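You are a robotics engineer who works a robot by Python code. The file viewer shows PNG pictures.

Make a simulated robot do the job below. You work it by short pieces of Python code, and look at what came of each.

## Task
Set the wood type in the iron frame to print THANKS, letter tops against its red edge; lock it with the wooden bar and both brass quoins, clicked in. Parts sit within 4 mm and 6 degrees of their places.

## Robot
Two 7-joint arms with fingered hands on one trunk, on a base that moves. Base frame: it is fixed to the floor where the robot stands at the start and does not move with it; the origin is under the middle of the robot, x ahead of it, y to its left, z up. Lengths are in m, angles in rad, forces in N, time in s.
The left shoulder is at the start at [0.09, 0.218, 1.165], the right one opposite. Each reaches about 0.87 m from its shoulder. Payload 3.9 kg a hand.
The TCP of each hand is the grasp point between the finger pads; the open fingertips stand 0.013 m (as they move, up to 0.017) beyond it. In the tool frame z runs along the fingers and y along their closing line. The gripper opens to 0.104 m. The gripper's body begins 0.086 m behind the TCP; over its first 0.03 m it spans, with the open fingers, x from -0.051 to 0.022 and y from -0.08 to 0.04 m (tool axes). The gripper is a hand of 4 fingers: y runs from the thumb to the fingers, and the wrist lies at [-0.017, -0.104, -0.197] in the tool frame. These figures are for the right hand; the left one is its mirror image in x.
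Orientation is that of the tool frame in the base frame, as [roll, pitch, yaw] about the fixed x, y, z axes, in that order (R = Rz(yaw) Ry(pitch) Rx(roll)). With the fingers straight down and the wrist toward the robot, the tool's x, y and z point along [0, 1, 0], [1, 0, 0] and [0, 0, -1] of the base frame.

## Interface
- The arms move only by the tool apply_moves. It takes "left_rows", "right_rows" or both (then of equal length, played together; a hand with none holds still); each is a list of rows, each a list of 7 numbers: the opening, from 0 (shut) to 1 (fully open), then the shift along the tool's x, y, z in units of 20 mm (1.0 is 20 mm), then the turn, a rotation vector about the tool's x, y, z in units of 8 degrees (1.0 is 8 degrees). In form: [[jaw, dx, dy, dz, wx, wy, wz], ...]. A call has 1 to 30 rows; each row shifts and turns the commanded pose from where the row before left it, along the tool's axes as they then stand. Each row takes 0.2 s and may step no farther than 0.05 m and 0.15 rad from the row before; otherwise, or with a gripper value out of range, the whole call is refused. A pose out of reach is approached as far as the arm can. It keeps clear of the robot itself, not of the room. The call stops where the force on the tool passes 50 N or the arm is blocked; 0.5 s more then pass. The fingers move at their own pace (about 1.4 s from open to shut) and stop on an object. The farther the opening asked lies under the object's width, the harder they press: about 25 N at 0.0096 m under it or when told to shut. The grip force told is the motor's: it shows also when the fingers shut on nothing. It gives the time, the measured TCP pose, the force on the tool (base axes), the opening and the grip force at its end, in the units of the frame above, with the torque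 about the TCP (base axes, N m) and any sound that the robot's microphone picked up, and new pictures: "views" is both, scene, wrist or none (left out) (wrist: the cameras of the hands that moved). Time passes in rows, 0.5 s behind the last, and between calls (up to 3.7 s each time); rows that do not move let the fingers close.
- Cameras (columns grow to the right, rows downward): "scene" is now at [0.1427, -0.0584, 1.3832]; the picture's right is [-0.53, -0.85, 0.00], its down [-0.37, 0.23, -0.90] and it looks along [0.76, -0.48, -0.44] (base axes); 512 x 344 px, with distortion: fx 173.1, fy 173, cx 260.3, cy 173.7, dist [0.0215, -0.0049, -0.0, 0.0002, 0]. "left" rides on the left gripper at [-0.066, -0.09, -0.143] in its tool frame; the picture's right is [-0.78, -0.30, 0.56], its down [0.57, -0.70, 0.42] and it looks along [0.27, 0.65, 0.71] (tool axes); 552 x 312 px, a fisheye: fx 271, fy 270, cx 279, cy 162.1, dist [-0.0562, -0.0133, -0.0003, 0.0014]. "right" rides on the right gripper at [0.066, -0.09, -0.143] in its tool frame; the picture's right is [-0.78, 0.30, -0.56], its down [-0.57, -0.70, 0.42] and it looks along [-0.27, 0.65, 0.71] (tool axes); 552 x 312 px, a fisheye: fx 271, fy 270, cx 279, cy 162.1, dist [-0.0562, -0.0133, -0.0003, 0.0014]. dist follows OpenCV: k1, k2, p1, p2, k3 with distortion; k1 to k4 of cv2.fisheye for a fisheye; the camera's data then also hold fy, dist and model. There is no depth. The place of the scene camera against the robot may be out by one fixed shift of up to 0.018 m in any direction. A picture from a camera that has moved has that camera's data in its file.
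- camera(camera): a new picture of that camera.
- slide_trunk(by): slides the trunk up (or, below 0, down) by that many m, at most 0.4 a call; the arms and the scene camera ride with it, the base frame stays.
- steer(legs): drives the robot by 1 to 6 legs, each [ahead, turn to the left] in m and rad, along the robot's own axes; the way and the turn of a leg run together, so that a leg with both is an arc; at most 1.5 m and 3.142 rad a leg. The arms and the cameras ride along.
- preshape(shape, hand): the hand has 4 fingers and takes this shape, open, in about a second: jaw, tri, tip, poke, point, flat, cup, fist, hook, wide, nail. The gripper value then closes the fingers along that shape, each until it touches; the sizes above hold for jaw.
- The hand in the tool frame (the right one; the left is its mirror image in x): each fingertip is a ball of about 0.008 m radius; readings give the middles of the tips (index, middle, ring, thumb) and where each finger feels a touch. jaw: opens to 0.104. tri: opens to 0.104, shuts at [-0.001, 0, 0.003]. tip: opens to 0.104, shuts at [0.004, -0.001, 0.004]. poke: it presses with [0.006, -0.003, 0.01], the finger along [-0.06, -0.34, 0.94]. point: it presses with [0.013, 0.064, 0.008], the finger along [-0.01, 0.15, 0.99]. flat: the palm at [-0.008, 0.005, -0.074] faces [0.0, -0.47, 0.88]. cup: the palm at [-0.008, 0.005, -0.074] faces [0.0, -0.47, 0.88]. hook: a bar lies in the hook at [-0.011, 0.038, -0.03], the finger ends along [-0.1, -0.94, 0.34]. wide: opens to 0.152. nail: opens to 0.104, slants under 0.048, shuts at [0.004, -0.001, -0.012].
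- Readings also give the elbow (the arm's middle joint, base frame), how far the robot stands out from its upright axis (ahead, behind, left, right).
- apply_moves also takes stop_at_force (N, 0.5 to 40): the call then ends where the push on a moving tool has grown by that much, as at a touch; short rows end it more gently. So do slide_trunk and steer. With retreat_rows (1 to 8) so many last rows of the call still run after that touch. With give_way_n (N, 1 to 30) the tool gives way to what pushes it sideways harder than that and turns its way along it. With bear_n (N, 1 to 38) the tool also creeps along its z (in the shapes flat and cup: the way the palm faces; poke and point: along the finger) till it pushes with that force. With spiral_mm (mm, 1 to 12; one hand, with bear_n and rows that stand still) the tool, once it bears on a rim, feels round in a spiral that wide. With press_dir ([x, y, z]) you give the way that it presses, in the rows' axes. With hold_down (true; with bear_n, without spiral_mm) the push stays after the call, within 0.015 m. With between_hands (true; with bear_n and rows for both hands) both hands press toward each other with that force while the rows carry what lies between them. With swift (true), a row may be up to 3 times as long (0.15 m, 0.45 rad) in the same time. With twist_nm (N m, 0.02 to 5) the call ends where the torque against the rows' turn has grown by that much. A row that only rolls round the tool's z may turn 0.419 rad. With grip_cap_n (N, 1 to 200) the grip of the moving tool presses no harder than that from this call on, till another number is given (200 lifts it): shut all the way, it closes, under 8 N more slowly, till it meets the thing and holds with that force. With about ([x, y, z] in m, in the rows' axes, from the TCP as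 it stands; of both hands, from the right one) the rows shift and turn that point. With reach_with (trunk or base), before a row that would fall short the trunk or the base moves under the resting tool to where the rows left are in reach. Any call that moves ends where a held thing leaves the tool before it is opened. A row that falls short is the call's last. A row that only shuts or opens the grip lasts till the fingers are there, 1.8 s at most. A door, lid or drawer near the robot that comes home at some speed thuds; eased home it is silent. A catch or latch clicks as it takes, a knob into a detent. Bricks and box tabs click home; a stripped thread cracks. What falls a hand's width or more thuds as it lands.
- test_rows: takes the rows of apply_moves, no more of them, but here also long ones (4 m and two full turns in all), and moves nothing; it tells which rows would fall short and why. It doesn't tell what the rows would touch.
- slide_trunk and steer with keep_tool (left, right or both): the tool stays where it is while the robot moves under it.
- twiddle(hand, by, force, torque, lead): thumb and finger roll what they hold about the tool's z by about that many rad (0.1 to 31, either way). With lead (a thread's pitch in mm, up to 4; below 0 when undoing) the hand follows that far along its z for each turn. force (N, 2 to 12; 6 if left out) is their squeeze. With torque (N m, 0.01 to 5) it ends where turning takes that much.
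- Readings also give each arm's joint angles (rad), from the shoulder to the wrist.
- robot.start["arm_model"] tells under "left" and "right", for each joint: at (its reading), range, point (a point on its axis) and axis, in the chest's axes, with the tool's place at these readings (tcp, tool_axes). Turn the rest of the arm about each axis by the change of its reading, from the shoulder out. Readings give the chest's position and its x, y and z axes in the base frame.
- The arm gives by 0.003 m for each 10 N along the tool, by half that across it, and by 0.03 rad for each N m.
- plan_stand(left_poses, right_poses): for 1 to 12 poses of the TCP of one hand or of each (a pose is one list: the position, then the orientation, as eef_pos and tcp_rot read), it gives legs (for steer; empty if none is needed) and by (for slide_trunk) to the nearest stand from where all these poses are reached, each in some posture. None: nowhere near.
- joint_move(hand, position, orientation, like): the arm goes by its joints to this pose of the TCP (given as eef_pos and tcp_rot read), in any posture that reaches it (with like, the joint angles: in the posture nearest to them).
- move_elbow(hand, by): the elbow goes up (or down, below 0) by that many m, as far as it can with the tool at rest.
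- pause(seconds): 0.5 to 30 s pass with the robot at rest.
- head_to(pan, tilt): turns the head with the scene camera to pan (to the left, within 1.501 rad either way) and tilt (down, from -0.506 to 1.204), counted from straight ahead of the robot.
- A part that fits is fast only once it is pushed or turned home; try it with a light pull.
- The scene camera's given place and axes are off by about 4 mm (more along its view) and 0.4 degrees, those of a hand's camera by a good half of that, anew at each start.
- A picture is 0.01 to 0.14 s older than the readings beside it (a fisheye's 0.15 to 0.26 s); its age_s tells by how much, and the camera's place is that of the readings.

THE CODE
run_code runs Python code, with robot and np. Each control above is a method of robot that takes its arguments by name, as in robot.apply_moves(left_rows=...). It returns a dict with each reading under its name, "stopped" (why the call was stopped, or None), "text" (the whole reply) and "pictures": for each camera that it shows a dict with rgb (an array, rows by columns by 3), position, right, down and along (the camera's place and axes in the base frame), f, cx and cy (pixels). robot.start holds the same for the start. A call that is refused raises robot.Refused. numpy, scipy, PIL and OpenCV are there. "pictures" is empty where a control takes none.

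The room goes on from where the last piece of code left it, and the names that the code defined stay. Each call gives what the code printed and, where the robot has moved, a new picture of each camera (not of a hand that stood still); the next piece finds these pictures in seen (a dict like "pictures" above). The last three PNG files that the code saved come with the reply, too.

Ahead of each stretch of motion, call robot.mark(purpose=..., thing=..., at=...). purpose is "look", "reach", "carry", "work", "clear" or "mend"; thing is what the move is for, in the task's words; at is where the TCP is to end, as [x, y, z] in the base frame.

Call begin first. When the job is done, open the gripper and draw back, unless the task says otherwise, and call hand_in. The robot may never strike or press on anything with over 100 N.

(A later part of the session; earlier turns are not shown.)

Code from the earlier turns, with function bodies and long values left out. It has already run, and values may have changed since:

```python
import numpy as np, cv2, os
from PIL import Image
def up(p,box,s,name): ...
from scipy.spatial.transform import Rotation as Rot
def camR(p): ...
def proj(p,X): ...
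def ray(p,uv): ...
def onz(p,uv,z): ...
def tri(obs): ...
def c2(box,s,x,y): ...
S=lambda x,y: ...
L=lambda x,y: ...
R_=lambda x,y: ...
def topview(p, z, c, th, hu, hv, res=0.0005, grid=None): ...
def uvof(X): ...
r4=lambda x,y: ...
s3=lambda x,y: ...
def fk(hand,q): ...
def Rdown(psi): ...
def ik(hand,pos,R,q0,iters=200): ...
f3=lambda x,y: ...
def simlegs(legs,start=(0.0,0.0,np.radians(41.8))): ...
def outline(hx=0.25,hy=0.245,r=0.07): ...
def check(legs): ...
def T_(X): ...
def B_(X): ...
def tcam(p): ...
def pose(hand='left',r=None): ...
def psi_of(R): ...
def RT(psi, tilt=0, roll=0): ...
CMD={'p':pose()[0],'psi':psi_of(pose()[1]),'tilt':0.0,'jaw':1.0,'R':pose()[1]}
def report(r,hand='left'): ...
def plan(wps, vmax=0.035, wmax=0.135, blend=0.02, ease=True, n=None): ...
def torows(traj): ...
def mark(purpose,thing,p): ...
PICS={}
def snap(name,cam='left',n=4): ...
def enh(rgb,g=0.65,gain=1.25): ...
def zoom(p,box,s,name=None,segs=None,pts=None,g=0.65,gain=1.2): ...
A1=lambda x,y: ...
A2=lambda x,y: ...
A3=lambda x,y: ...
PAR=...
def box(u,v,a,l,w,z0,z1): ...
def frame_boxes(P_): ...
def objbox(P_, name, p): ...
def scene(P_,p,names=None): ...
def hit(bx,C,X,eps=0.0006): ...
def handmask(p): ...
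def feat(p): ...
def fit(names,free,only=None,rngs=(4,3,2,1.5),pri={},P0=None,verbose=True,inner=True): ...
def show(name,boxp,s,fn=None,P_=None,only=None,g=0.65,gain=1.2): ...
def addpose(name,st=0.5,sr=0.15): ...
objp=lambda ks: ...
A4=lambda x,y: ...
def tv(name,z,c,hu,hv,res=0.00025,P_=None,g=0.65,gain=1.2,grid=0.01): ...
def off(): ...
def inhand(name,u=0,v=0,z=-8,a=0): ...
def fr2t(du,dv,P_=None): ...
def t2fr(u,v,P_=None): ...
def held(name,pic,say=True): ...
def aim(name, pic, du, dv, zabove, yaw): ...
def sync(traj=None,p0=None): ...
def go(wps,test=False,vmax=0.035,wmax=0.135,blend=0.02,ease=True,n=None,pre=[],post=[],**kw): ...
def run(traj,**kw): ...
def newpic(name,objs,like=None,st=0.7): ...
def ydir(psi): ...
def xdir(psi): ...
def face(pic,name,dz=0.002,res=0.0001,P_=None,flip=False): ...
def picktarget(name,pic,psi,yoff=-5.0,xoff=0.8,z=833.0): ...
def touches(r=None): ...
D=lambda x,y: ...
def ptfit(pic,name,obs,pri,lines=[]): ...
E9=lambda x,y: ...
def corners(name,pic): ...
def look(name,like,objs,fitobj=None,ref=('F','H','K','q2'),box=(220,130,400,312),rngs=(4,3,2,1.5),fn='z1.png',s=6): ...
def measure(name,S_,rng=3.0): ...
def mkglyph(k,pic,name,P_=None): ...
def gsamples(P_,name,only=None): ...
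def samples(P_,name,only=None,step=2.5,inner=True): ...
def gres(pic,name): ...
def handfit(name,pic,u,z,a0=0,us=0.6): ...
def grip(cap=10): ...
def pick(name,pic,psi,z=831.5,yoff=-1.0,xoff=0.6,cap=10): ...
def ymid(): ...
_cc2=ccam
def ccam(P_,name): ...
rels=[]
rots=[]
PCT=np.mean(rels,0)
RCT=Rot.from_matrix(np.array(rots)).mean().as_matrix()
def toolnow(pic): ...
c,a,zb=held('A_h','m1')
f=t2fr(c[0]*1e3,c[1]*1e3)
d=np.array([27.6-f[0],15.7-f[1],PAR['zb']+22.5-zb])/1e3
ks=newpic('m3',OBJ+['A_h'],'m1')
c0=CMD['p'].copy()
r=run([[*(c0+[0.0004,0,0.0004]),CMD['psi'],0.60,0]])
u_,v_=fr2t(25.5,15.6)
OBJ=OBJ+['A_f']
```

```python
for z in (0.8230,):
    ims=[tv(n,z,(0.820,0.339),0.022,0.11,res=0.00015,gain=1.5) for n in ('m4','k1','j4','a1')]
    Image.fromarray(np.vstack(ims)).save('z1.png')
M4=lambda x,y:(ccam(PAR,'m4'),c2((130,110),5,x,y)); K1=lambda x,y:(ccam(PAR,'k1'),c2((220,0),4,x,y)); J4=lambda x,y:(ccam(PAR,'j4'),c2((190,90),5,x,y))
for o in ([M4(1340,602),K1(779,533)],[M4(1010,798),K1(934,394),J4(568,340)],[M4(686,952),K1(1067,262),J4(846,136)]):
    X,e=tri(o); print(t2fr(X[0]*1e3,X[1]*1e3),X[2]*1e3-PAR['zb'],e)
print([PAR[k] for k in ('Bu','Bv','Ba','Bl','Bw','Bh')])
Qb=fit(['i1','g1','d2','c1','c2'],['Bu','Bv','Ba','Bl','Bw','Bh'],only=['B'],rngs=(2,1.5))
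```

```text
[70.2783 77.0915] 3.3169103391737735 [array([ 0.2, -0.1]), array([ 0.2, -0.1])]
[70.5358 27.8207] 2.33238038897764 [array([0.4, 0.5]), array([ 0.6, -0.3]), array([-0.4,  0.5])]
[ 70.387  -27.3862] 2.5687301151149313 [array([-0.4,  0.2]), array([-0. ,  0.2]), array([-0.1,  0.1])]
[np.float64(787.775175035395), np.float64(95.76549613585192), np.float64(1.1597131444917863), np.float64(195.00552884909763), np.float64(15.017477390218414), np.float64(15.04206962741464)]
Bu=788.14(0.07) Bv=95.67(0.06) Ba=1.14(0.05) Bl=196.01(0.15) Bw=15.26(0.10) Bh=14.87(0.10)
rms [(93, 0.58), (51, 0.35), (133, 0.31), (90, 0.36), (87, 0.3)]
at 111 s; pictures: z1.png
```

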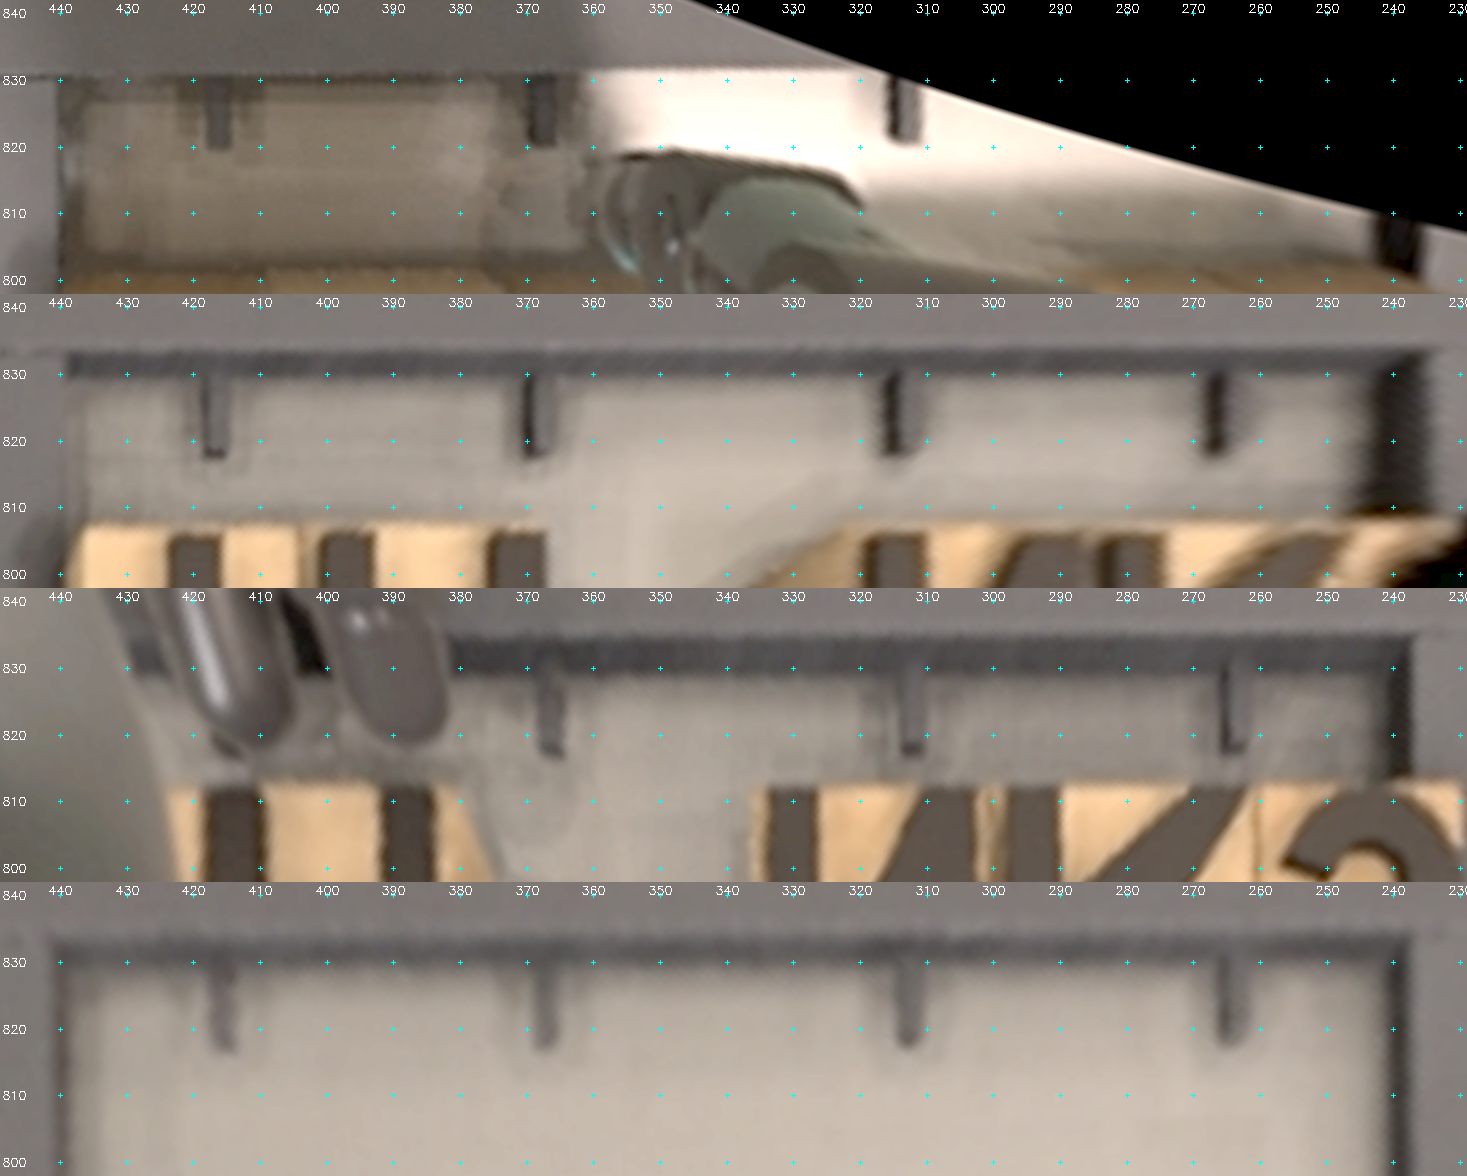

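```python
PAR.update(Qb)
def go2(wps,jaw=None,jrow=3,vmax=0.025,wmax=0.145,blend=0.012,**kw):
    j0=CMD['jaw']; traj=plan([(w[0],w[1],w[2],w[3],j0)+tuple(w[4:]) for w in wps],vmax,wmax,blend)
    if jaw is not None: traj[jrow:,4]=jaw
    return run(traj,**kw)
Bt=np.array([0.8031,0.0958,0.853]); mark('reach','wooden bar',(0.803,0.096,0.828))
c0=CMD['p'].copy()
r=go2([(c0[0],c0[1],0.874,CMD['psi']),(Bt[0],Bt[1],0.876,-92),(*Bt,-88.9)],jaw=0.34,jrow=5)
ks=newpic('n1',OBJ); print(off())
PAR.update(fit(['n1'],ks,only=['B'],rngs=(4,3,2,1.5)))
show('n1',(0,0,552,312),3,'z1.png'); print(toolnow('n1')[0])
```

```text
t=114.0 stop=None p=[0.8061 0.0977 0.8548] psi=-88.68 z_ax=[-0.001   0.0016 -1.    ] F=[-0.5 -0.6 -0.1] Tq=[-0.02  0.01  0.  ] w=0.0366 gf=0.0
    left_fingertips: [[-0.0096, 0.0249, 0.0035], [0.0113, 0.0259, 0.004], [0.03, -0.0073, -0.0538], [-0.0006, -0.0269, 0.0034]]
    left joints allow a turn about the tool's z of: [0.873, 0.0]
[0.003  0.0019 0.0018]
n1:x=-0.86(0.23) n1:y=0.46(0.33) n1:z=-0.14(0.55) n1:rx=-0.01(0.15) n1:ry=0.10(0.14) n1:rz=0.12(0.10)
rms [(84, 0.29)]
[0.8029 0.0991 0.8538]
at 114 s; pictures: scene, left, z1.png
```

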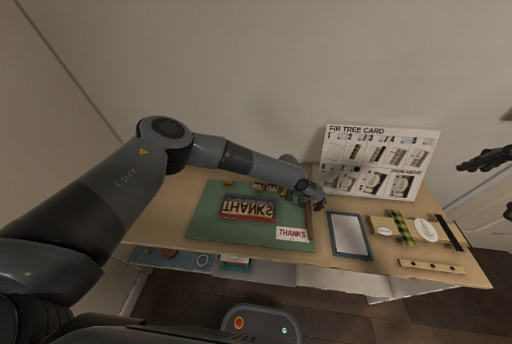

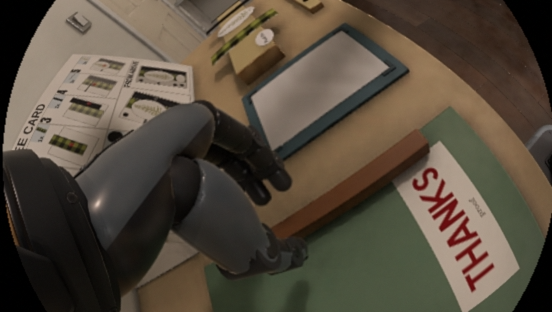

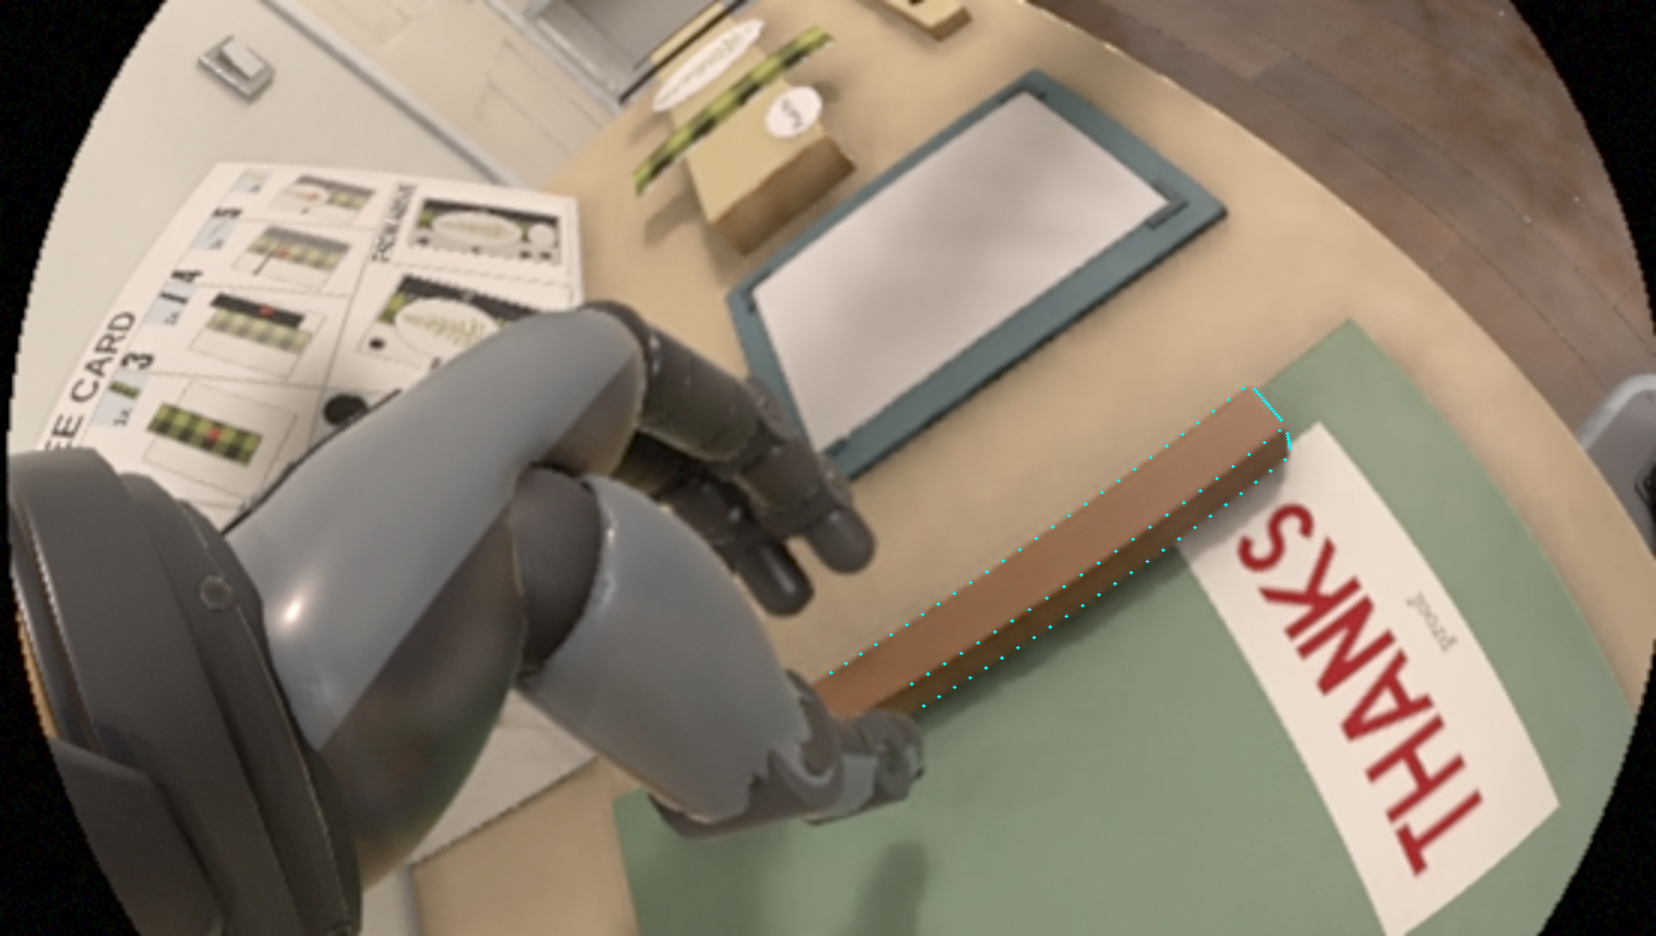

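```python
tc=np.array([0.8036,0.0932,0.8284])
r=go([(tc[0],tc[1],0.845,-89.0,0.34),(*tc,-89.0,0.34)],vmax=0.007,blend=0.005,stop_at_force=2.5)
ks=newpic('n2',OBJ,'n1')
PAR.update(fit(['n2'],ks,only=['B'],rngs=(4,3,2,1.5))); print(toolnow('n2')[0])
show('n2',(200,80,480,312),5,'z1.png')
```

```text
t=115.6 stop=None p=[0.8052 0.0942 0.8317] psi=-88.68 z_ax=[-0.001   0.0016 -1.    ] F=[ 0.1  0.2 -0.4] Tq=[-0.03  0.01 -0.02] w=0.0366 gf=0.0
    left_fingertips: [[-0.0096, 0.0249, 0.0035], [0.0113, 0.0259, 0.004], [0.03, -0.0073, -0.0538], [-0.0006, -0.0269, 0.0034]]
    left joints allow a turn about the tool's z of: [0.698, 0.0]
n2:x=0.45(0.21) n2:y=0.53(0.34) n2:z=-0.32(0.51) n2:rx=-0.01(0.15) n2:ry=0.08(0.13) n2:rz=0.13(0.10)
rms [(84, 0.35)]
[0.8042 0.0959 0.8308]
at 116 s; pictures: scene, left, z1.png
```

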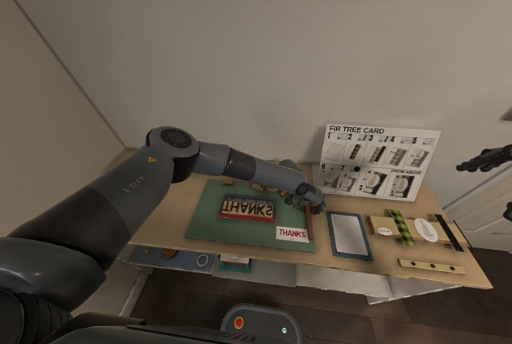

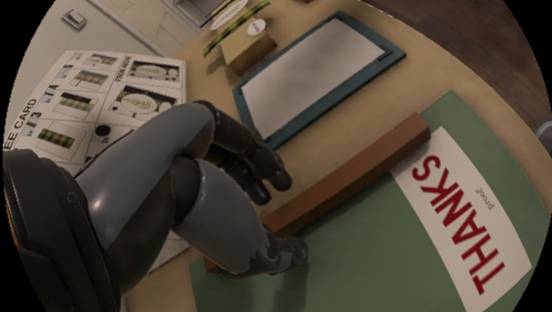

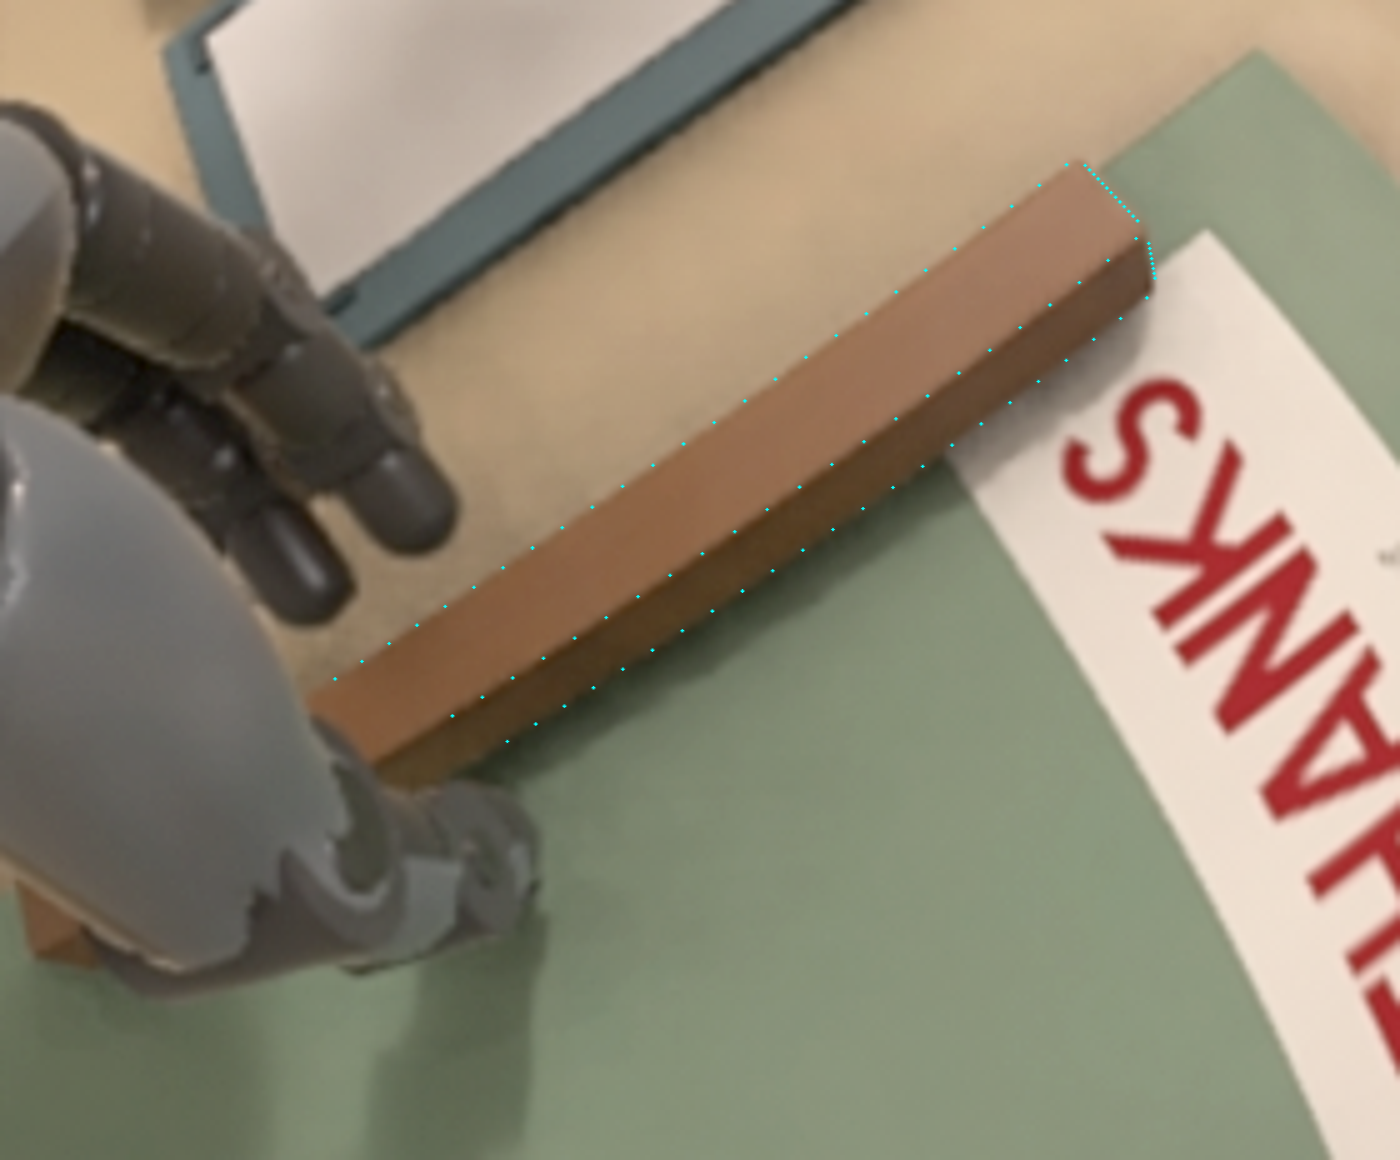

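```python
r=go([(*(CMD['p']+[-0.0005,-0.0005,-0.0028]),-89.0,0.34)],n=2,ease=False,stop_at_force=2.5)
r=grip(10)
ks=newpic('n3',OBJ,'n2')
PAR.update(fit(['n3'],ks,only=['B'],rngs=(4,3,2,1.5))); print(toolnow('n3')[0])
show('n3',(200,80,480,312),5,'z1.png')
```

```text
t=116.4 stop=None p=[0.8047 0.0948 0.8274] psi=-88.68 z_ax=[-0.001   0.0016 -1.    ] F=[-0.1  0.1 -0.6] Tq=[-0.   -0.01  0.02] w=0.0366 gf=0.2
    left_fingertips: [[-0.0096, 0.0249, 0.0035], [0.0113, 0.0259, 0.004], [0.03, -0.0073, -0.0538], [-0.0006, -0.0269, 0.0034]]
    left joints allow a turn about the tool's z of: [0.873, 0.0]
t=118.1 stop=None p=[0.8044 0.0951 0.827 ] psi=-88.68 z_ax=[-0.001   0.0016 -1.    ] F=[ 0.5 -0.7  0.6] Tq=[-0.01  0.01  0.02] w=0.0111 gf=9.7
    left_mean force: [-0.11, 0.11, 0.23]
    left_fingertips: [[-0.0087, 0.0098, 0.0044], [0.011, 0.0114, 0.0033], [0.0306, -0.0072, -0.0575], [0.0002, -0.0169, 0.0015]]
    left_touch: [[-0.0083, 0.0048, 0.0035], [0.0112, 0.0046, 0.0041], -, [0.0, -0.0109, 0.0022]]
    left joints allow a turn about the tool's z of: [0.873, 0.0]
n3:x=0.24(0.15) n3:y=-1.05(0.18) n3:z=-0.38(0.22) n3:rx=-0.01(0.15) n3:ry=0.20(0.13) n3:rz=0.37(0.10)
rms [(81, 0.44)]
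[0.8031 0.093  0.8271]
at 118 s; pictures: scene, left, z1.png
```

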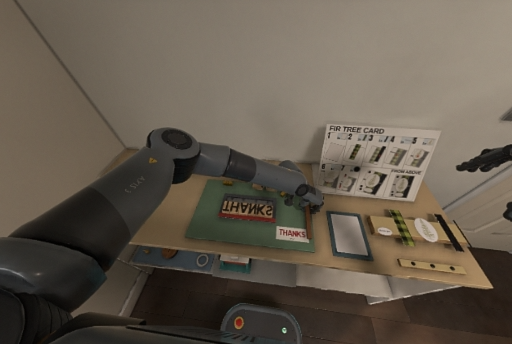

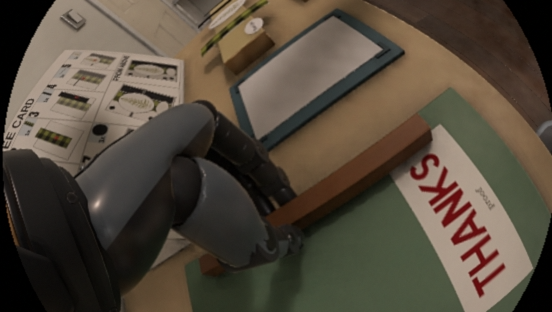

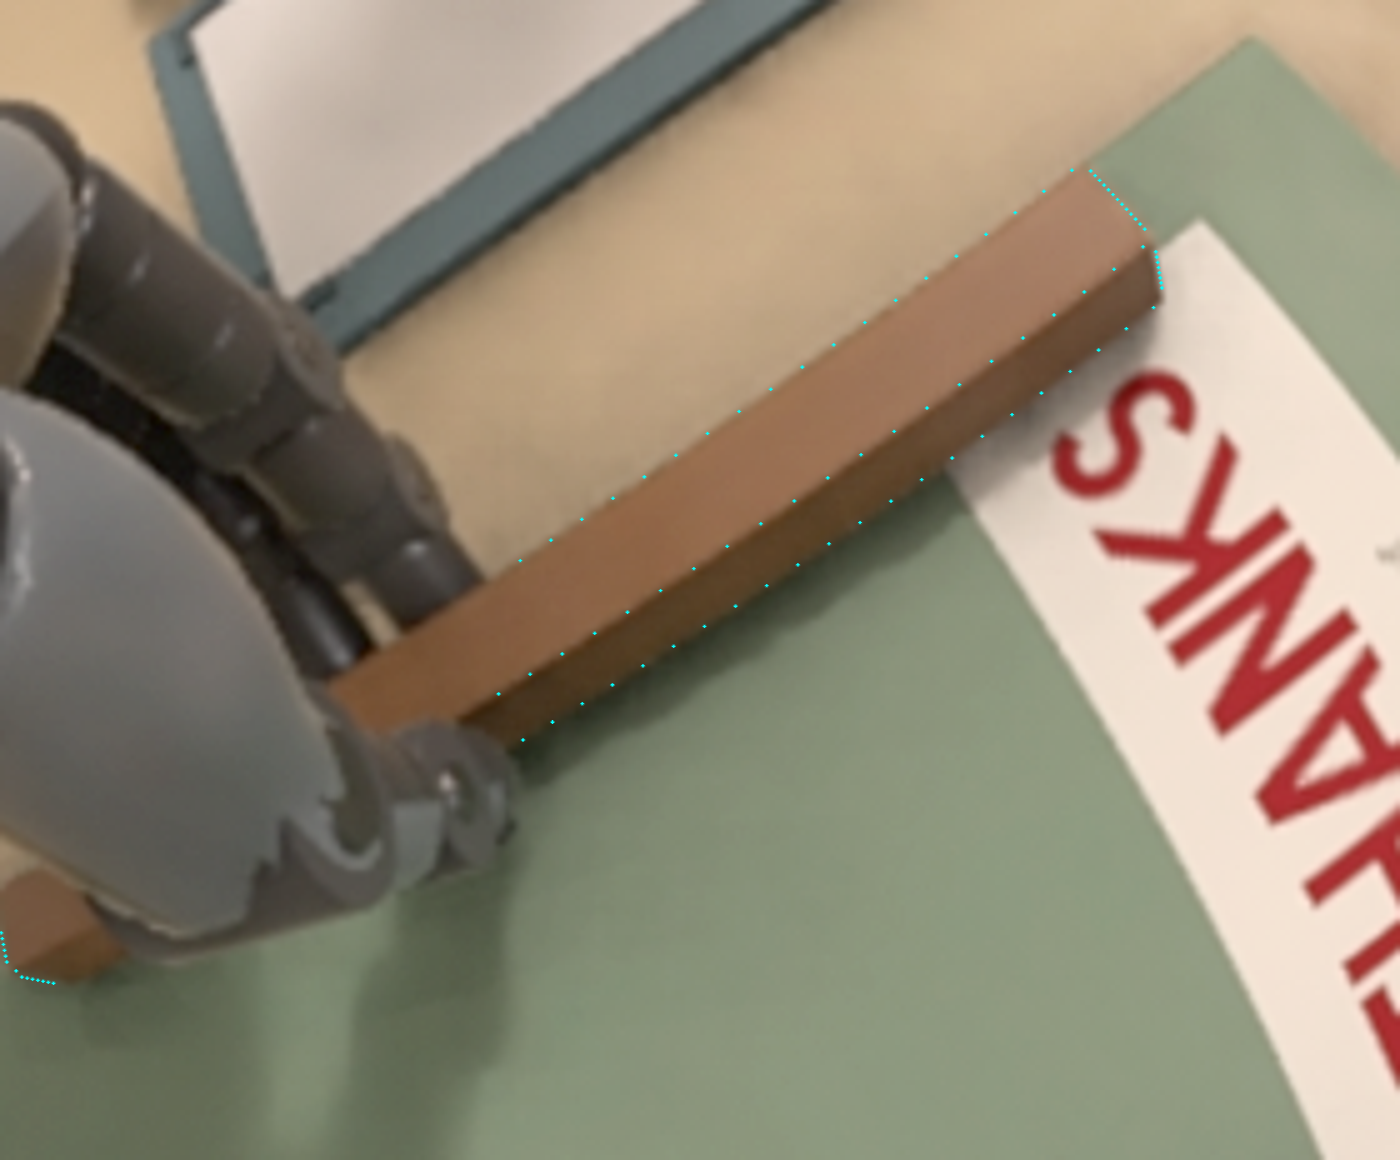

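```python
c0=CMD['p'].copy(); mark('carry','wooden bar',(0.812,0.354,0.850))
r=go2([(c0[0],c0[1],0.874,CMD['psi']),(0.8135,0.353,0.880,-3),(0.8135,0.353,0.861,0.2)],vmax=0.018,wmax=0.11,blend=0.014)
OBJ=[o for o in OBJ if o!='B']
inhand('B_h',-3.1,-15.,-5.3,90.)
ks=newpic('o1',OBJ+['B_h'],'j4')
PAR.update(fit(['o1'],ks,only=['F','S_f','K_f','N_f','q2'],rngs=(4,3,2,1.5)))
def barfit(pic):
    PAR.update(fit([pic],['B_h'+k for k in 'uvzarp'],only=['B_h'],rngs=(4,3,2,1.5),pri={'B_hu':(ymid(),0.6),'B_hz':(-5.3,0.8),'B_hv':(-15,2),'B_ha':(90,3),'B_hr':(0,5),'B_hp':(0,3)}))
    held('B_h',pic); corners('B_h',pic)
show('o1',(130,60,480,312),4,'z2.png',gain=1.4)
barfit('o1')
show('o1',(130,60,480,312),5,'z1.png',gain=1.4)
```

```text
t=122.5 stop=None p=[0.8139 0.3558 0.8605] psi=0.36 z_ax=[ 0.0006 -0.001  -1.    ] F=[ 1.1  0.4 -1.3] Tq=[ 0.03 -0.02  0.  ] w=0.0098 gf=10.3
    left_fingertips: [[-0.0087, 0.0098, 0.0044], [0.0107, 0.0101, 0.0042], [0.0304, -0.0055, -0.0648], [-0.0007, -0.0175, 0.0026]]
    left_touch: [[-0.0071, 0.0049, 0.0057], [0.0104, 0.0048, 0.0039], -, [-0.0006, -0.0109, 0.0033]]
    left joints allow a turn about the tool's z of: [1.222, -1.745]
o1:x=-1.20(0.07) o1:y=-0.18(0.04) o1:z=1.98(0.10) o1:rx=0.12(0.05) o1:ry=0.28(0.07) o1:rz=-0.20(0.03)
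rms [(527, 0.69)]
B_hu=-3.34(0.23) B_hv=-15.35(0.33) B_hz=-5.37(0.39) B_ha=89.96(0.26) B_hr=-0.98(0.79) B_hp=-0.73(0.45)
rms [(81, 0.41)]
held B_h: frame du=59.9 dv=0.3 bottom above floor=31.5 yaw=89.7
(-1, 1, -1) [ 51.7 -97.6] 30.2
(1, 1, -1) [52.9 98.4] 32.6
(-1, -1, -1) [ 67.  -97.6] 30.4
(1, -1, -1) [68.2 98.3] 32.8
at 123 s; pictures: scene, left, z2.png, z1.png
```

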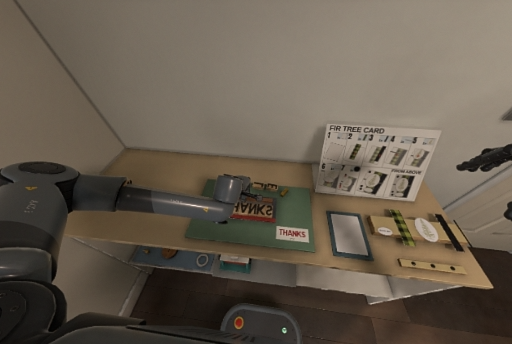

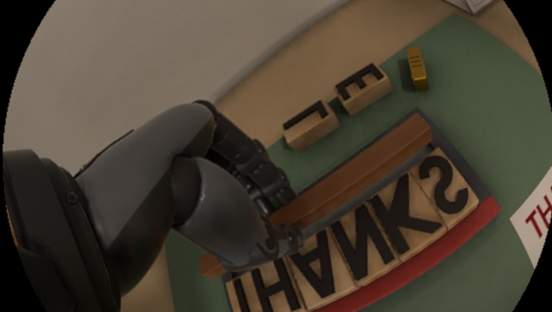

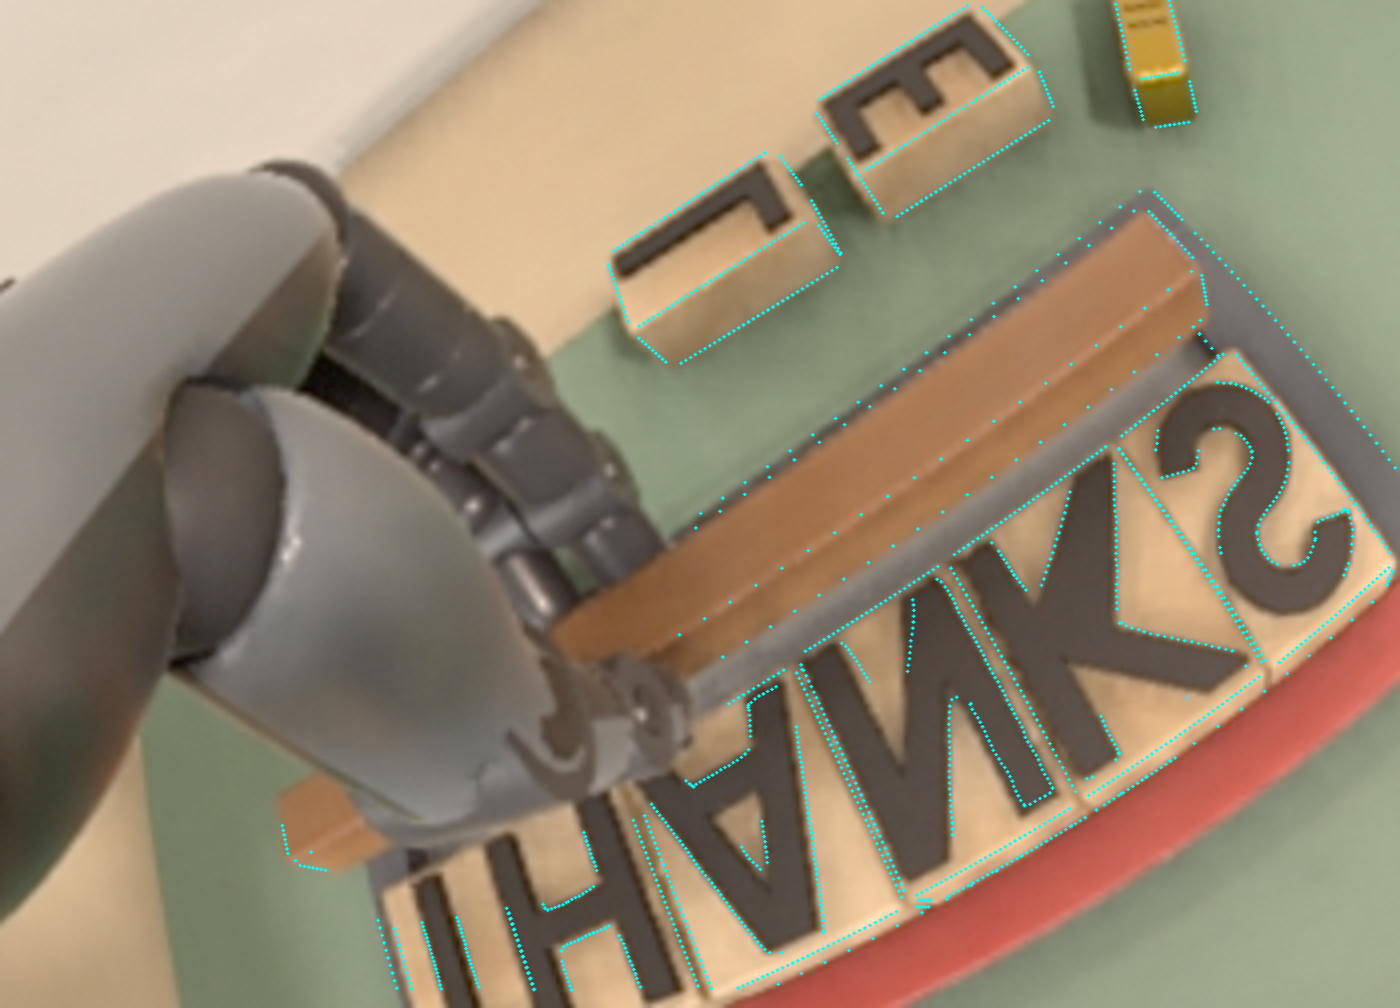

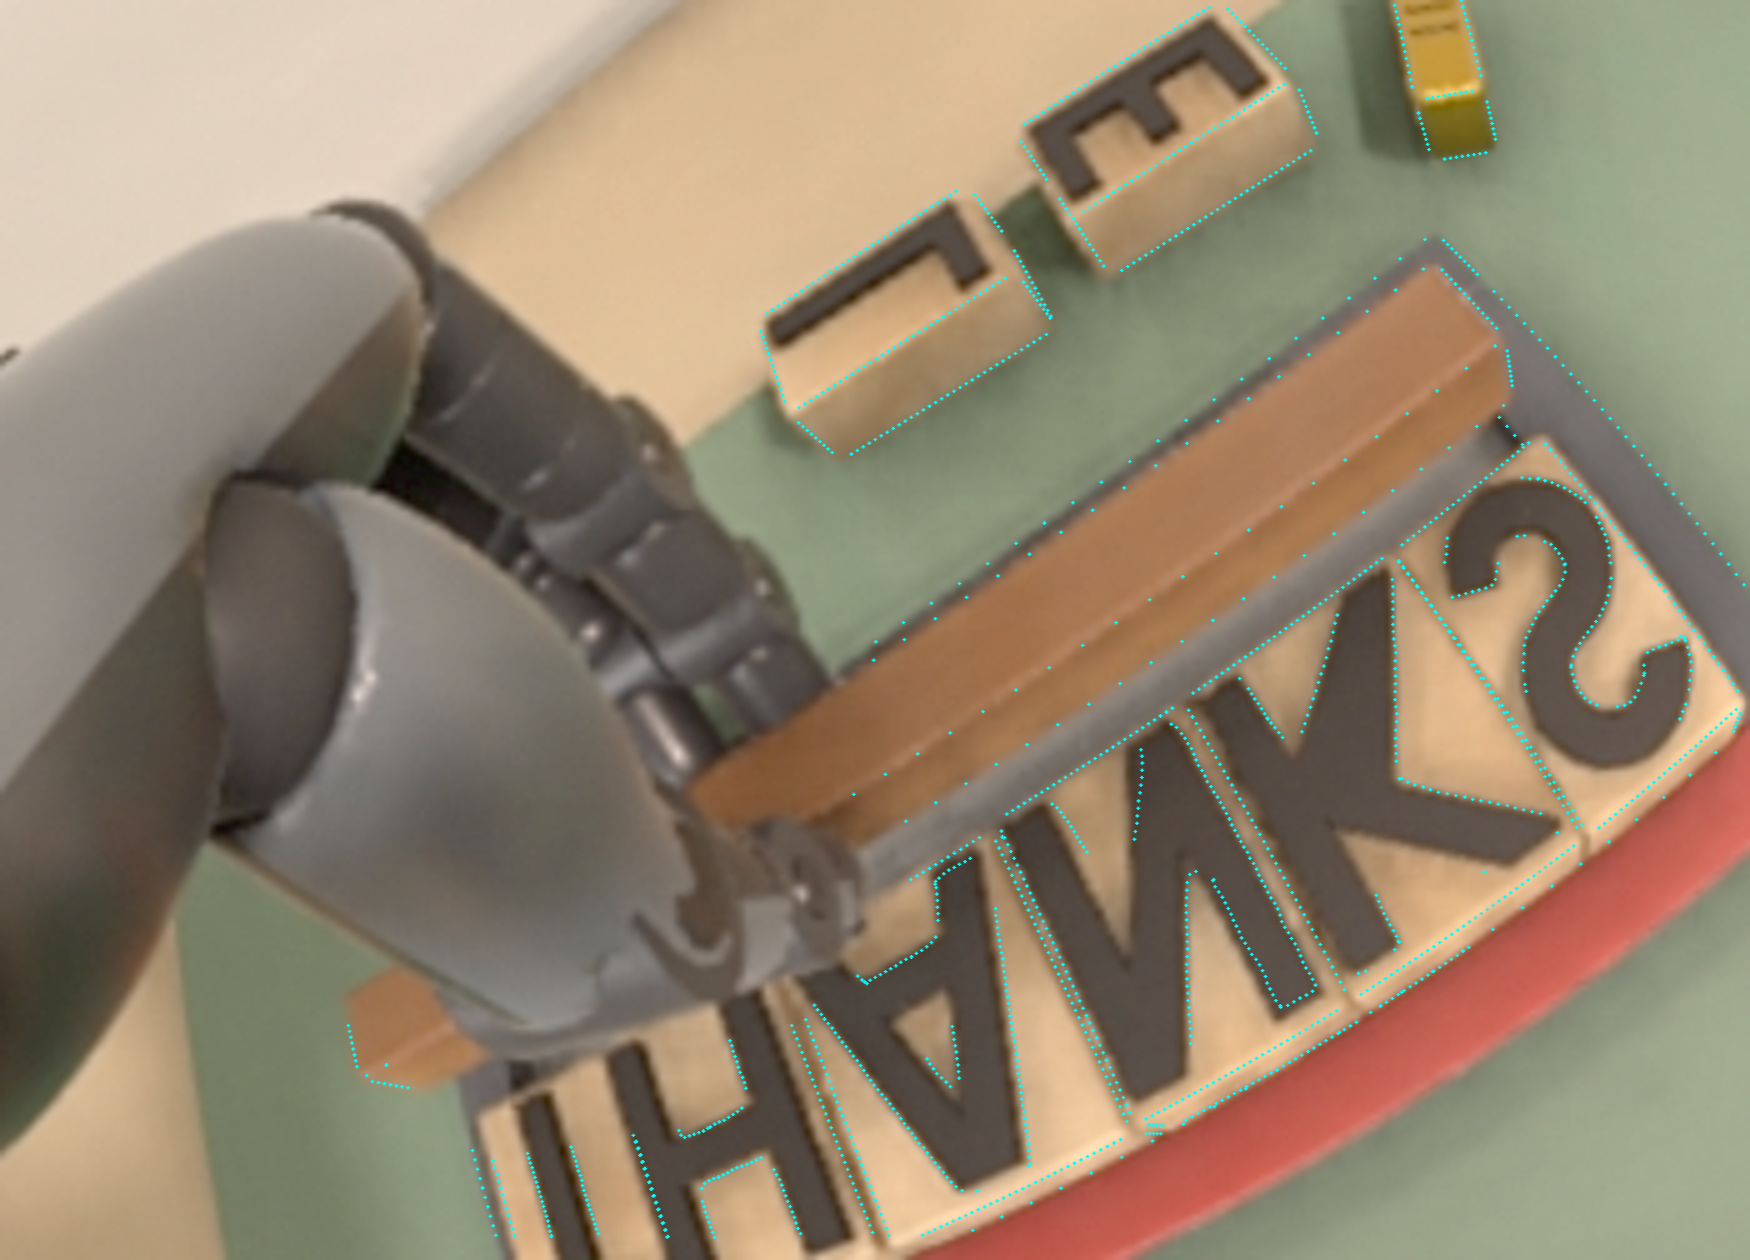

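```python
r=go([(*(CMD['p']+[-0.0002,-0.0002,-0.016]),CMD['psi']+0.2,0)],n=8,ease=False,stop_at_force=2.0)
ks=newpic('o2',OBJ+['B_h'],'o1')
PAR.update(fit(['o2'],ks,only=['F','S_f','K_f','N_f','q2','A_f','H_f'],rngs=(4,3,2,1.5)))
barfit('o2')
show('o2',(130,60,480,312),5,'z1.png',gain=1.4)
```

```text
t=124.2 stop=stopped in row 6 (left hand): the force on the tool changed by as much as was asked; the commanded pose now lies on the row's line, as far along as the tool got p=[0.8135 0.3546 0.8543] psi=0.30 z_ax=[ 0.0006 -0.001  -1.    ] F=[-0.6  0.3 -0.2] Tq=[ 0.04  0.01 -0.03] w=0.0099 gf=10.7
    left_fingertips: [[-0.0087, 0.0098, 0.0044], [0.0107, 0.0101, 0.0042], [0.0304, -0.0055, -0.0648], [-0.0007, -0.0175, 0.0026]]
    left_touch: [[-0.008, 0.004, 0.0041], [0.0107, 0.0051, 0.0038], -, [-0.0001, -0.0125, 0.0021]]
    left joints allow a turn about the tool's z of: [1.222, -1.745]
    stopped in row 6 (left hand): the force on the tool changed by as much as was asked; the commanded pose now lies on the row's line, as far along as the tool got
o2:x=-0.70(0.04) o2:y=-0.25(0.03) o2:z=-1.04(0.08) o2:rx=-0.02(0.04) o2:ry=0.14(0.07) o2:rz=0.14(0.02)
rms [(679, 0.69)]
B_hu=-3.46(0.23) B_hv=-15.16(0.31) B_hz=-5.24(0.37) B_ha=89.66(0.25) B_hr=-0.84(0.69) B_hp=-0.53(0.43)
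rms [(80, 0.36)]
held B_h: frame du=59.9 dv=-0.2 bottom above floor=22.2 yaw=89.6
(-1, 1, -1) [ 51.6 -98.1] 21.4
(1, 1, -1) [53.1 97.9] 22.9
(-1, -1, -1) [ 66.9 -98.2] 21.6
(1, -1, -1) [68.4 97.8] 23.1
at 124 s; pictures: scene, left, z1.png
```

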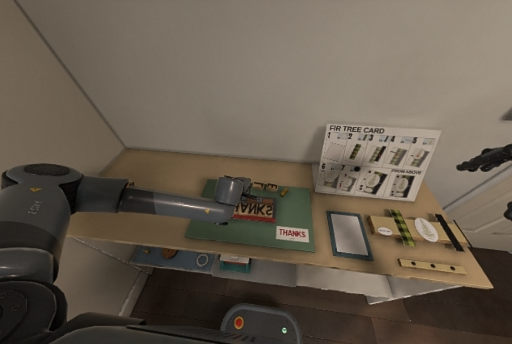

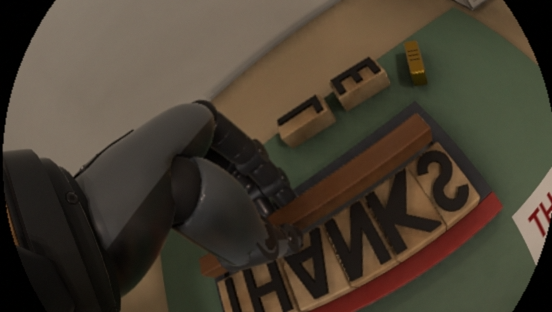

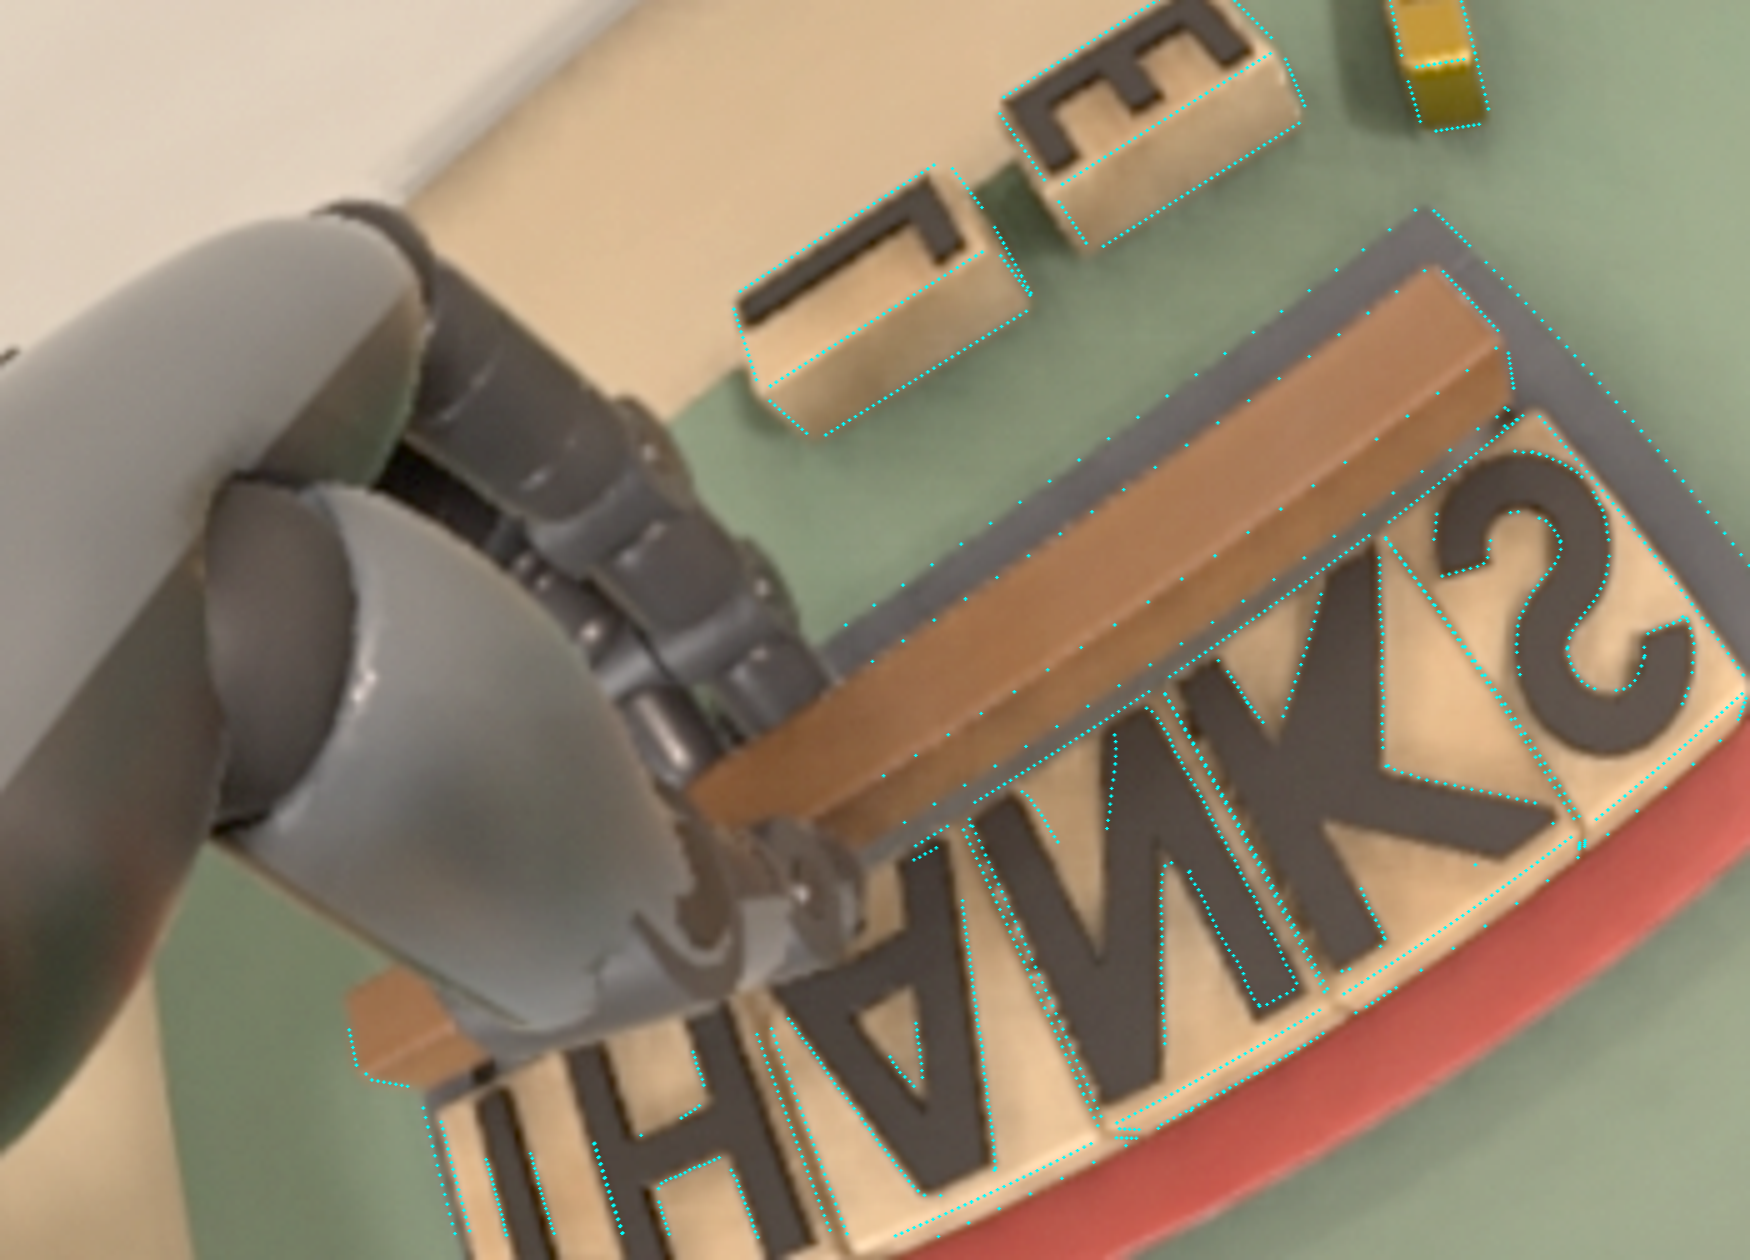

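```python
c0=CMD['p'].copy(); t1=c0+[0.0003,0.0001,0.0]
r=run([[*t1,CMD['psi']+0.45,0,0]])
ks=newpic('o3',OBJ+['B_h'],'o1')
PAR.update(fit(['o3'],ks,only=['F','S_f','K_f','N_f','q2','A_f','H_f'],rngs=(4,3,2,1.5)))
barfit('o3')
```

```text
t=124.7 stop=None p=[0.8134 0.3552 0.8542] psi=0.82 z_ax=[ 0.0006 -0.001  -1.    ] F=[-0.8 -0.   0.5] Tq=[ 0.02  0.01 -0.02] w=0.0099 gf=10.4
    left_fingertips: [[-0.0087, 0.0098, 0.0044], [0.0107, 0.0101, 0.0042], [0.0295, -0.0037, -0.0645], [0.0004, -0.0169, 0.0033]]
    left_touch: [[-0.0083, 0.0042, 0.0041], [0.0112, 0.0055, 0.0043], -, [0.0006, -0.0122, 0.0042]]
    left joints allow a turn about the tool's z of: [6.283, -1.745]
o3:x=-0.39(0.05) o3:y=0.32(0.03) o3:z=-0.32(0.08) o3:rx=0.11(0.04) o3:ry=0.05(0.07) o3:rz=-0.05(0.02)
rms [(706, 0.68)]
B_hu=-3.55(0.23) B_hv=-14.87(0.30) B_hz=-4.98(0.39) B_ha=88.92(0.24) B_hr=-0.43(0.72) B_hp=0.16(0.43)
rms [(80, 0.35)]
held B_h: frame du=59.9 dv=0.7 bottom above floor=22.5 yaw=89.3
(-1, 1, -1) [ 51.  -97.2] 22.8
(1, 1, -1) [53.5 98.8] 22.1
(-1, -1, -1) [ 66.3 -97.4] 22.9
(1, -1, -1) [68.7 98.6] 22.1
at 125 s; pictures: scene
```

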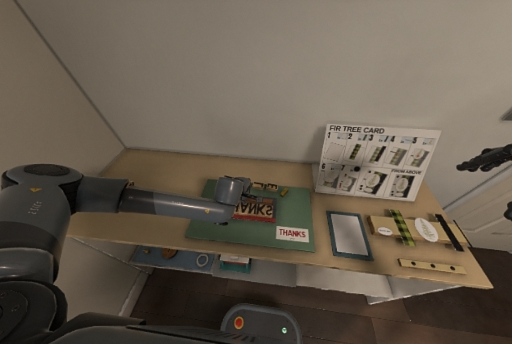

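```python
a=show('o2',(370,100,460,180),8,gain=1.4,only=['B_h','S_f']); b=show('o3',(370,100,460,180),8,gain=1.4,only=['B_h','S_f'])
c=show('o2',(185,225,275,305),8,gain=1.4,only=['B_h','T_f']); d=show('o3',(185,225,275,305),8,gain=1.4,only=['B_h','T_f'])
Image.fromarray(np.vstack([np.hstack([a,b]),np.hstack([c,d])])).save('z1.png')
for n in ('o1','o2','o3'):
    Qx=fit([n],['B_h'+k for k in 'uvzarp'],only=['B_h'],rngs=(3,2,1.5),pri={'B_hu':(-3.4,0.5),'B_hz':(-5.3,0.5),'B_hv':(-15,1),'B_ha':(90,3),'B_hr':(0,3),'B_hp':(0,3)})
```

```text
B_hu=-3.40(0.19) B_hv=-15.26(0.28) B_hz=-5.28(0.32) B_ha=89.90(0.22) B_hr=-0.97(0.76) B_hp=-0.61(0.39)
rms [(81, 0.4)]
B_hu=-3.39(0.19) B_hv=-15.24(0.27) B_hz=-5.35(0.31) B_ha=89.72(0.22) B_hr=-0.82(0.69) B_hp=-0.64(0.38)
rms [(81, 0.36)]
B_hu=-3.46(0.19) B_hv=-14.98(0.26) B_hz=-5.13(0.32) B_ha=89.00(0.22) B_hr=-0.38(0.71) B_hp=0.02(0.39)
rms [(80, 0.35)]
at 125 s; pictures: z1.png
```

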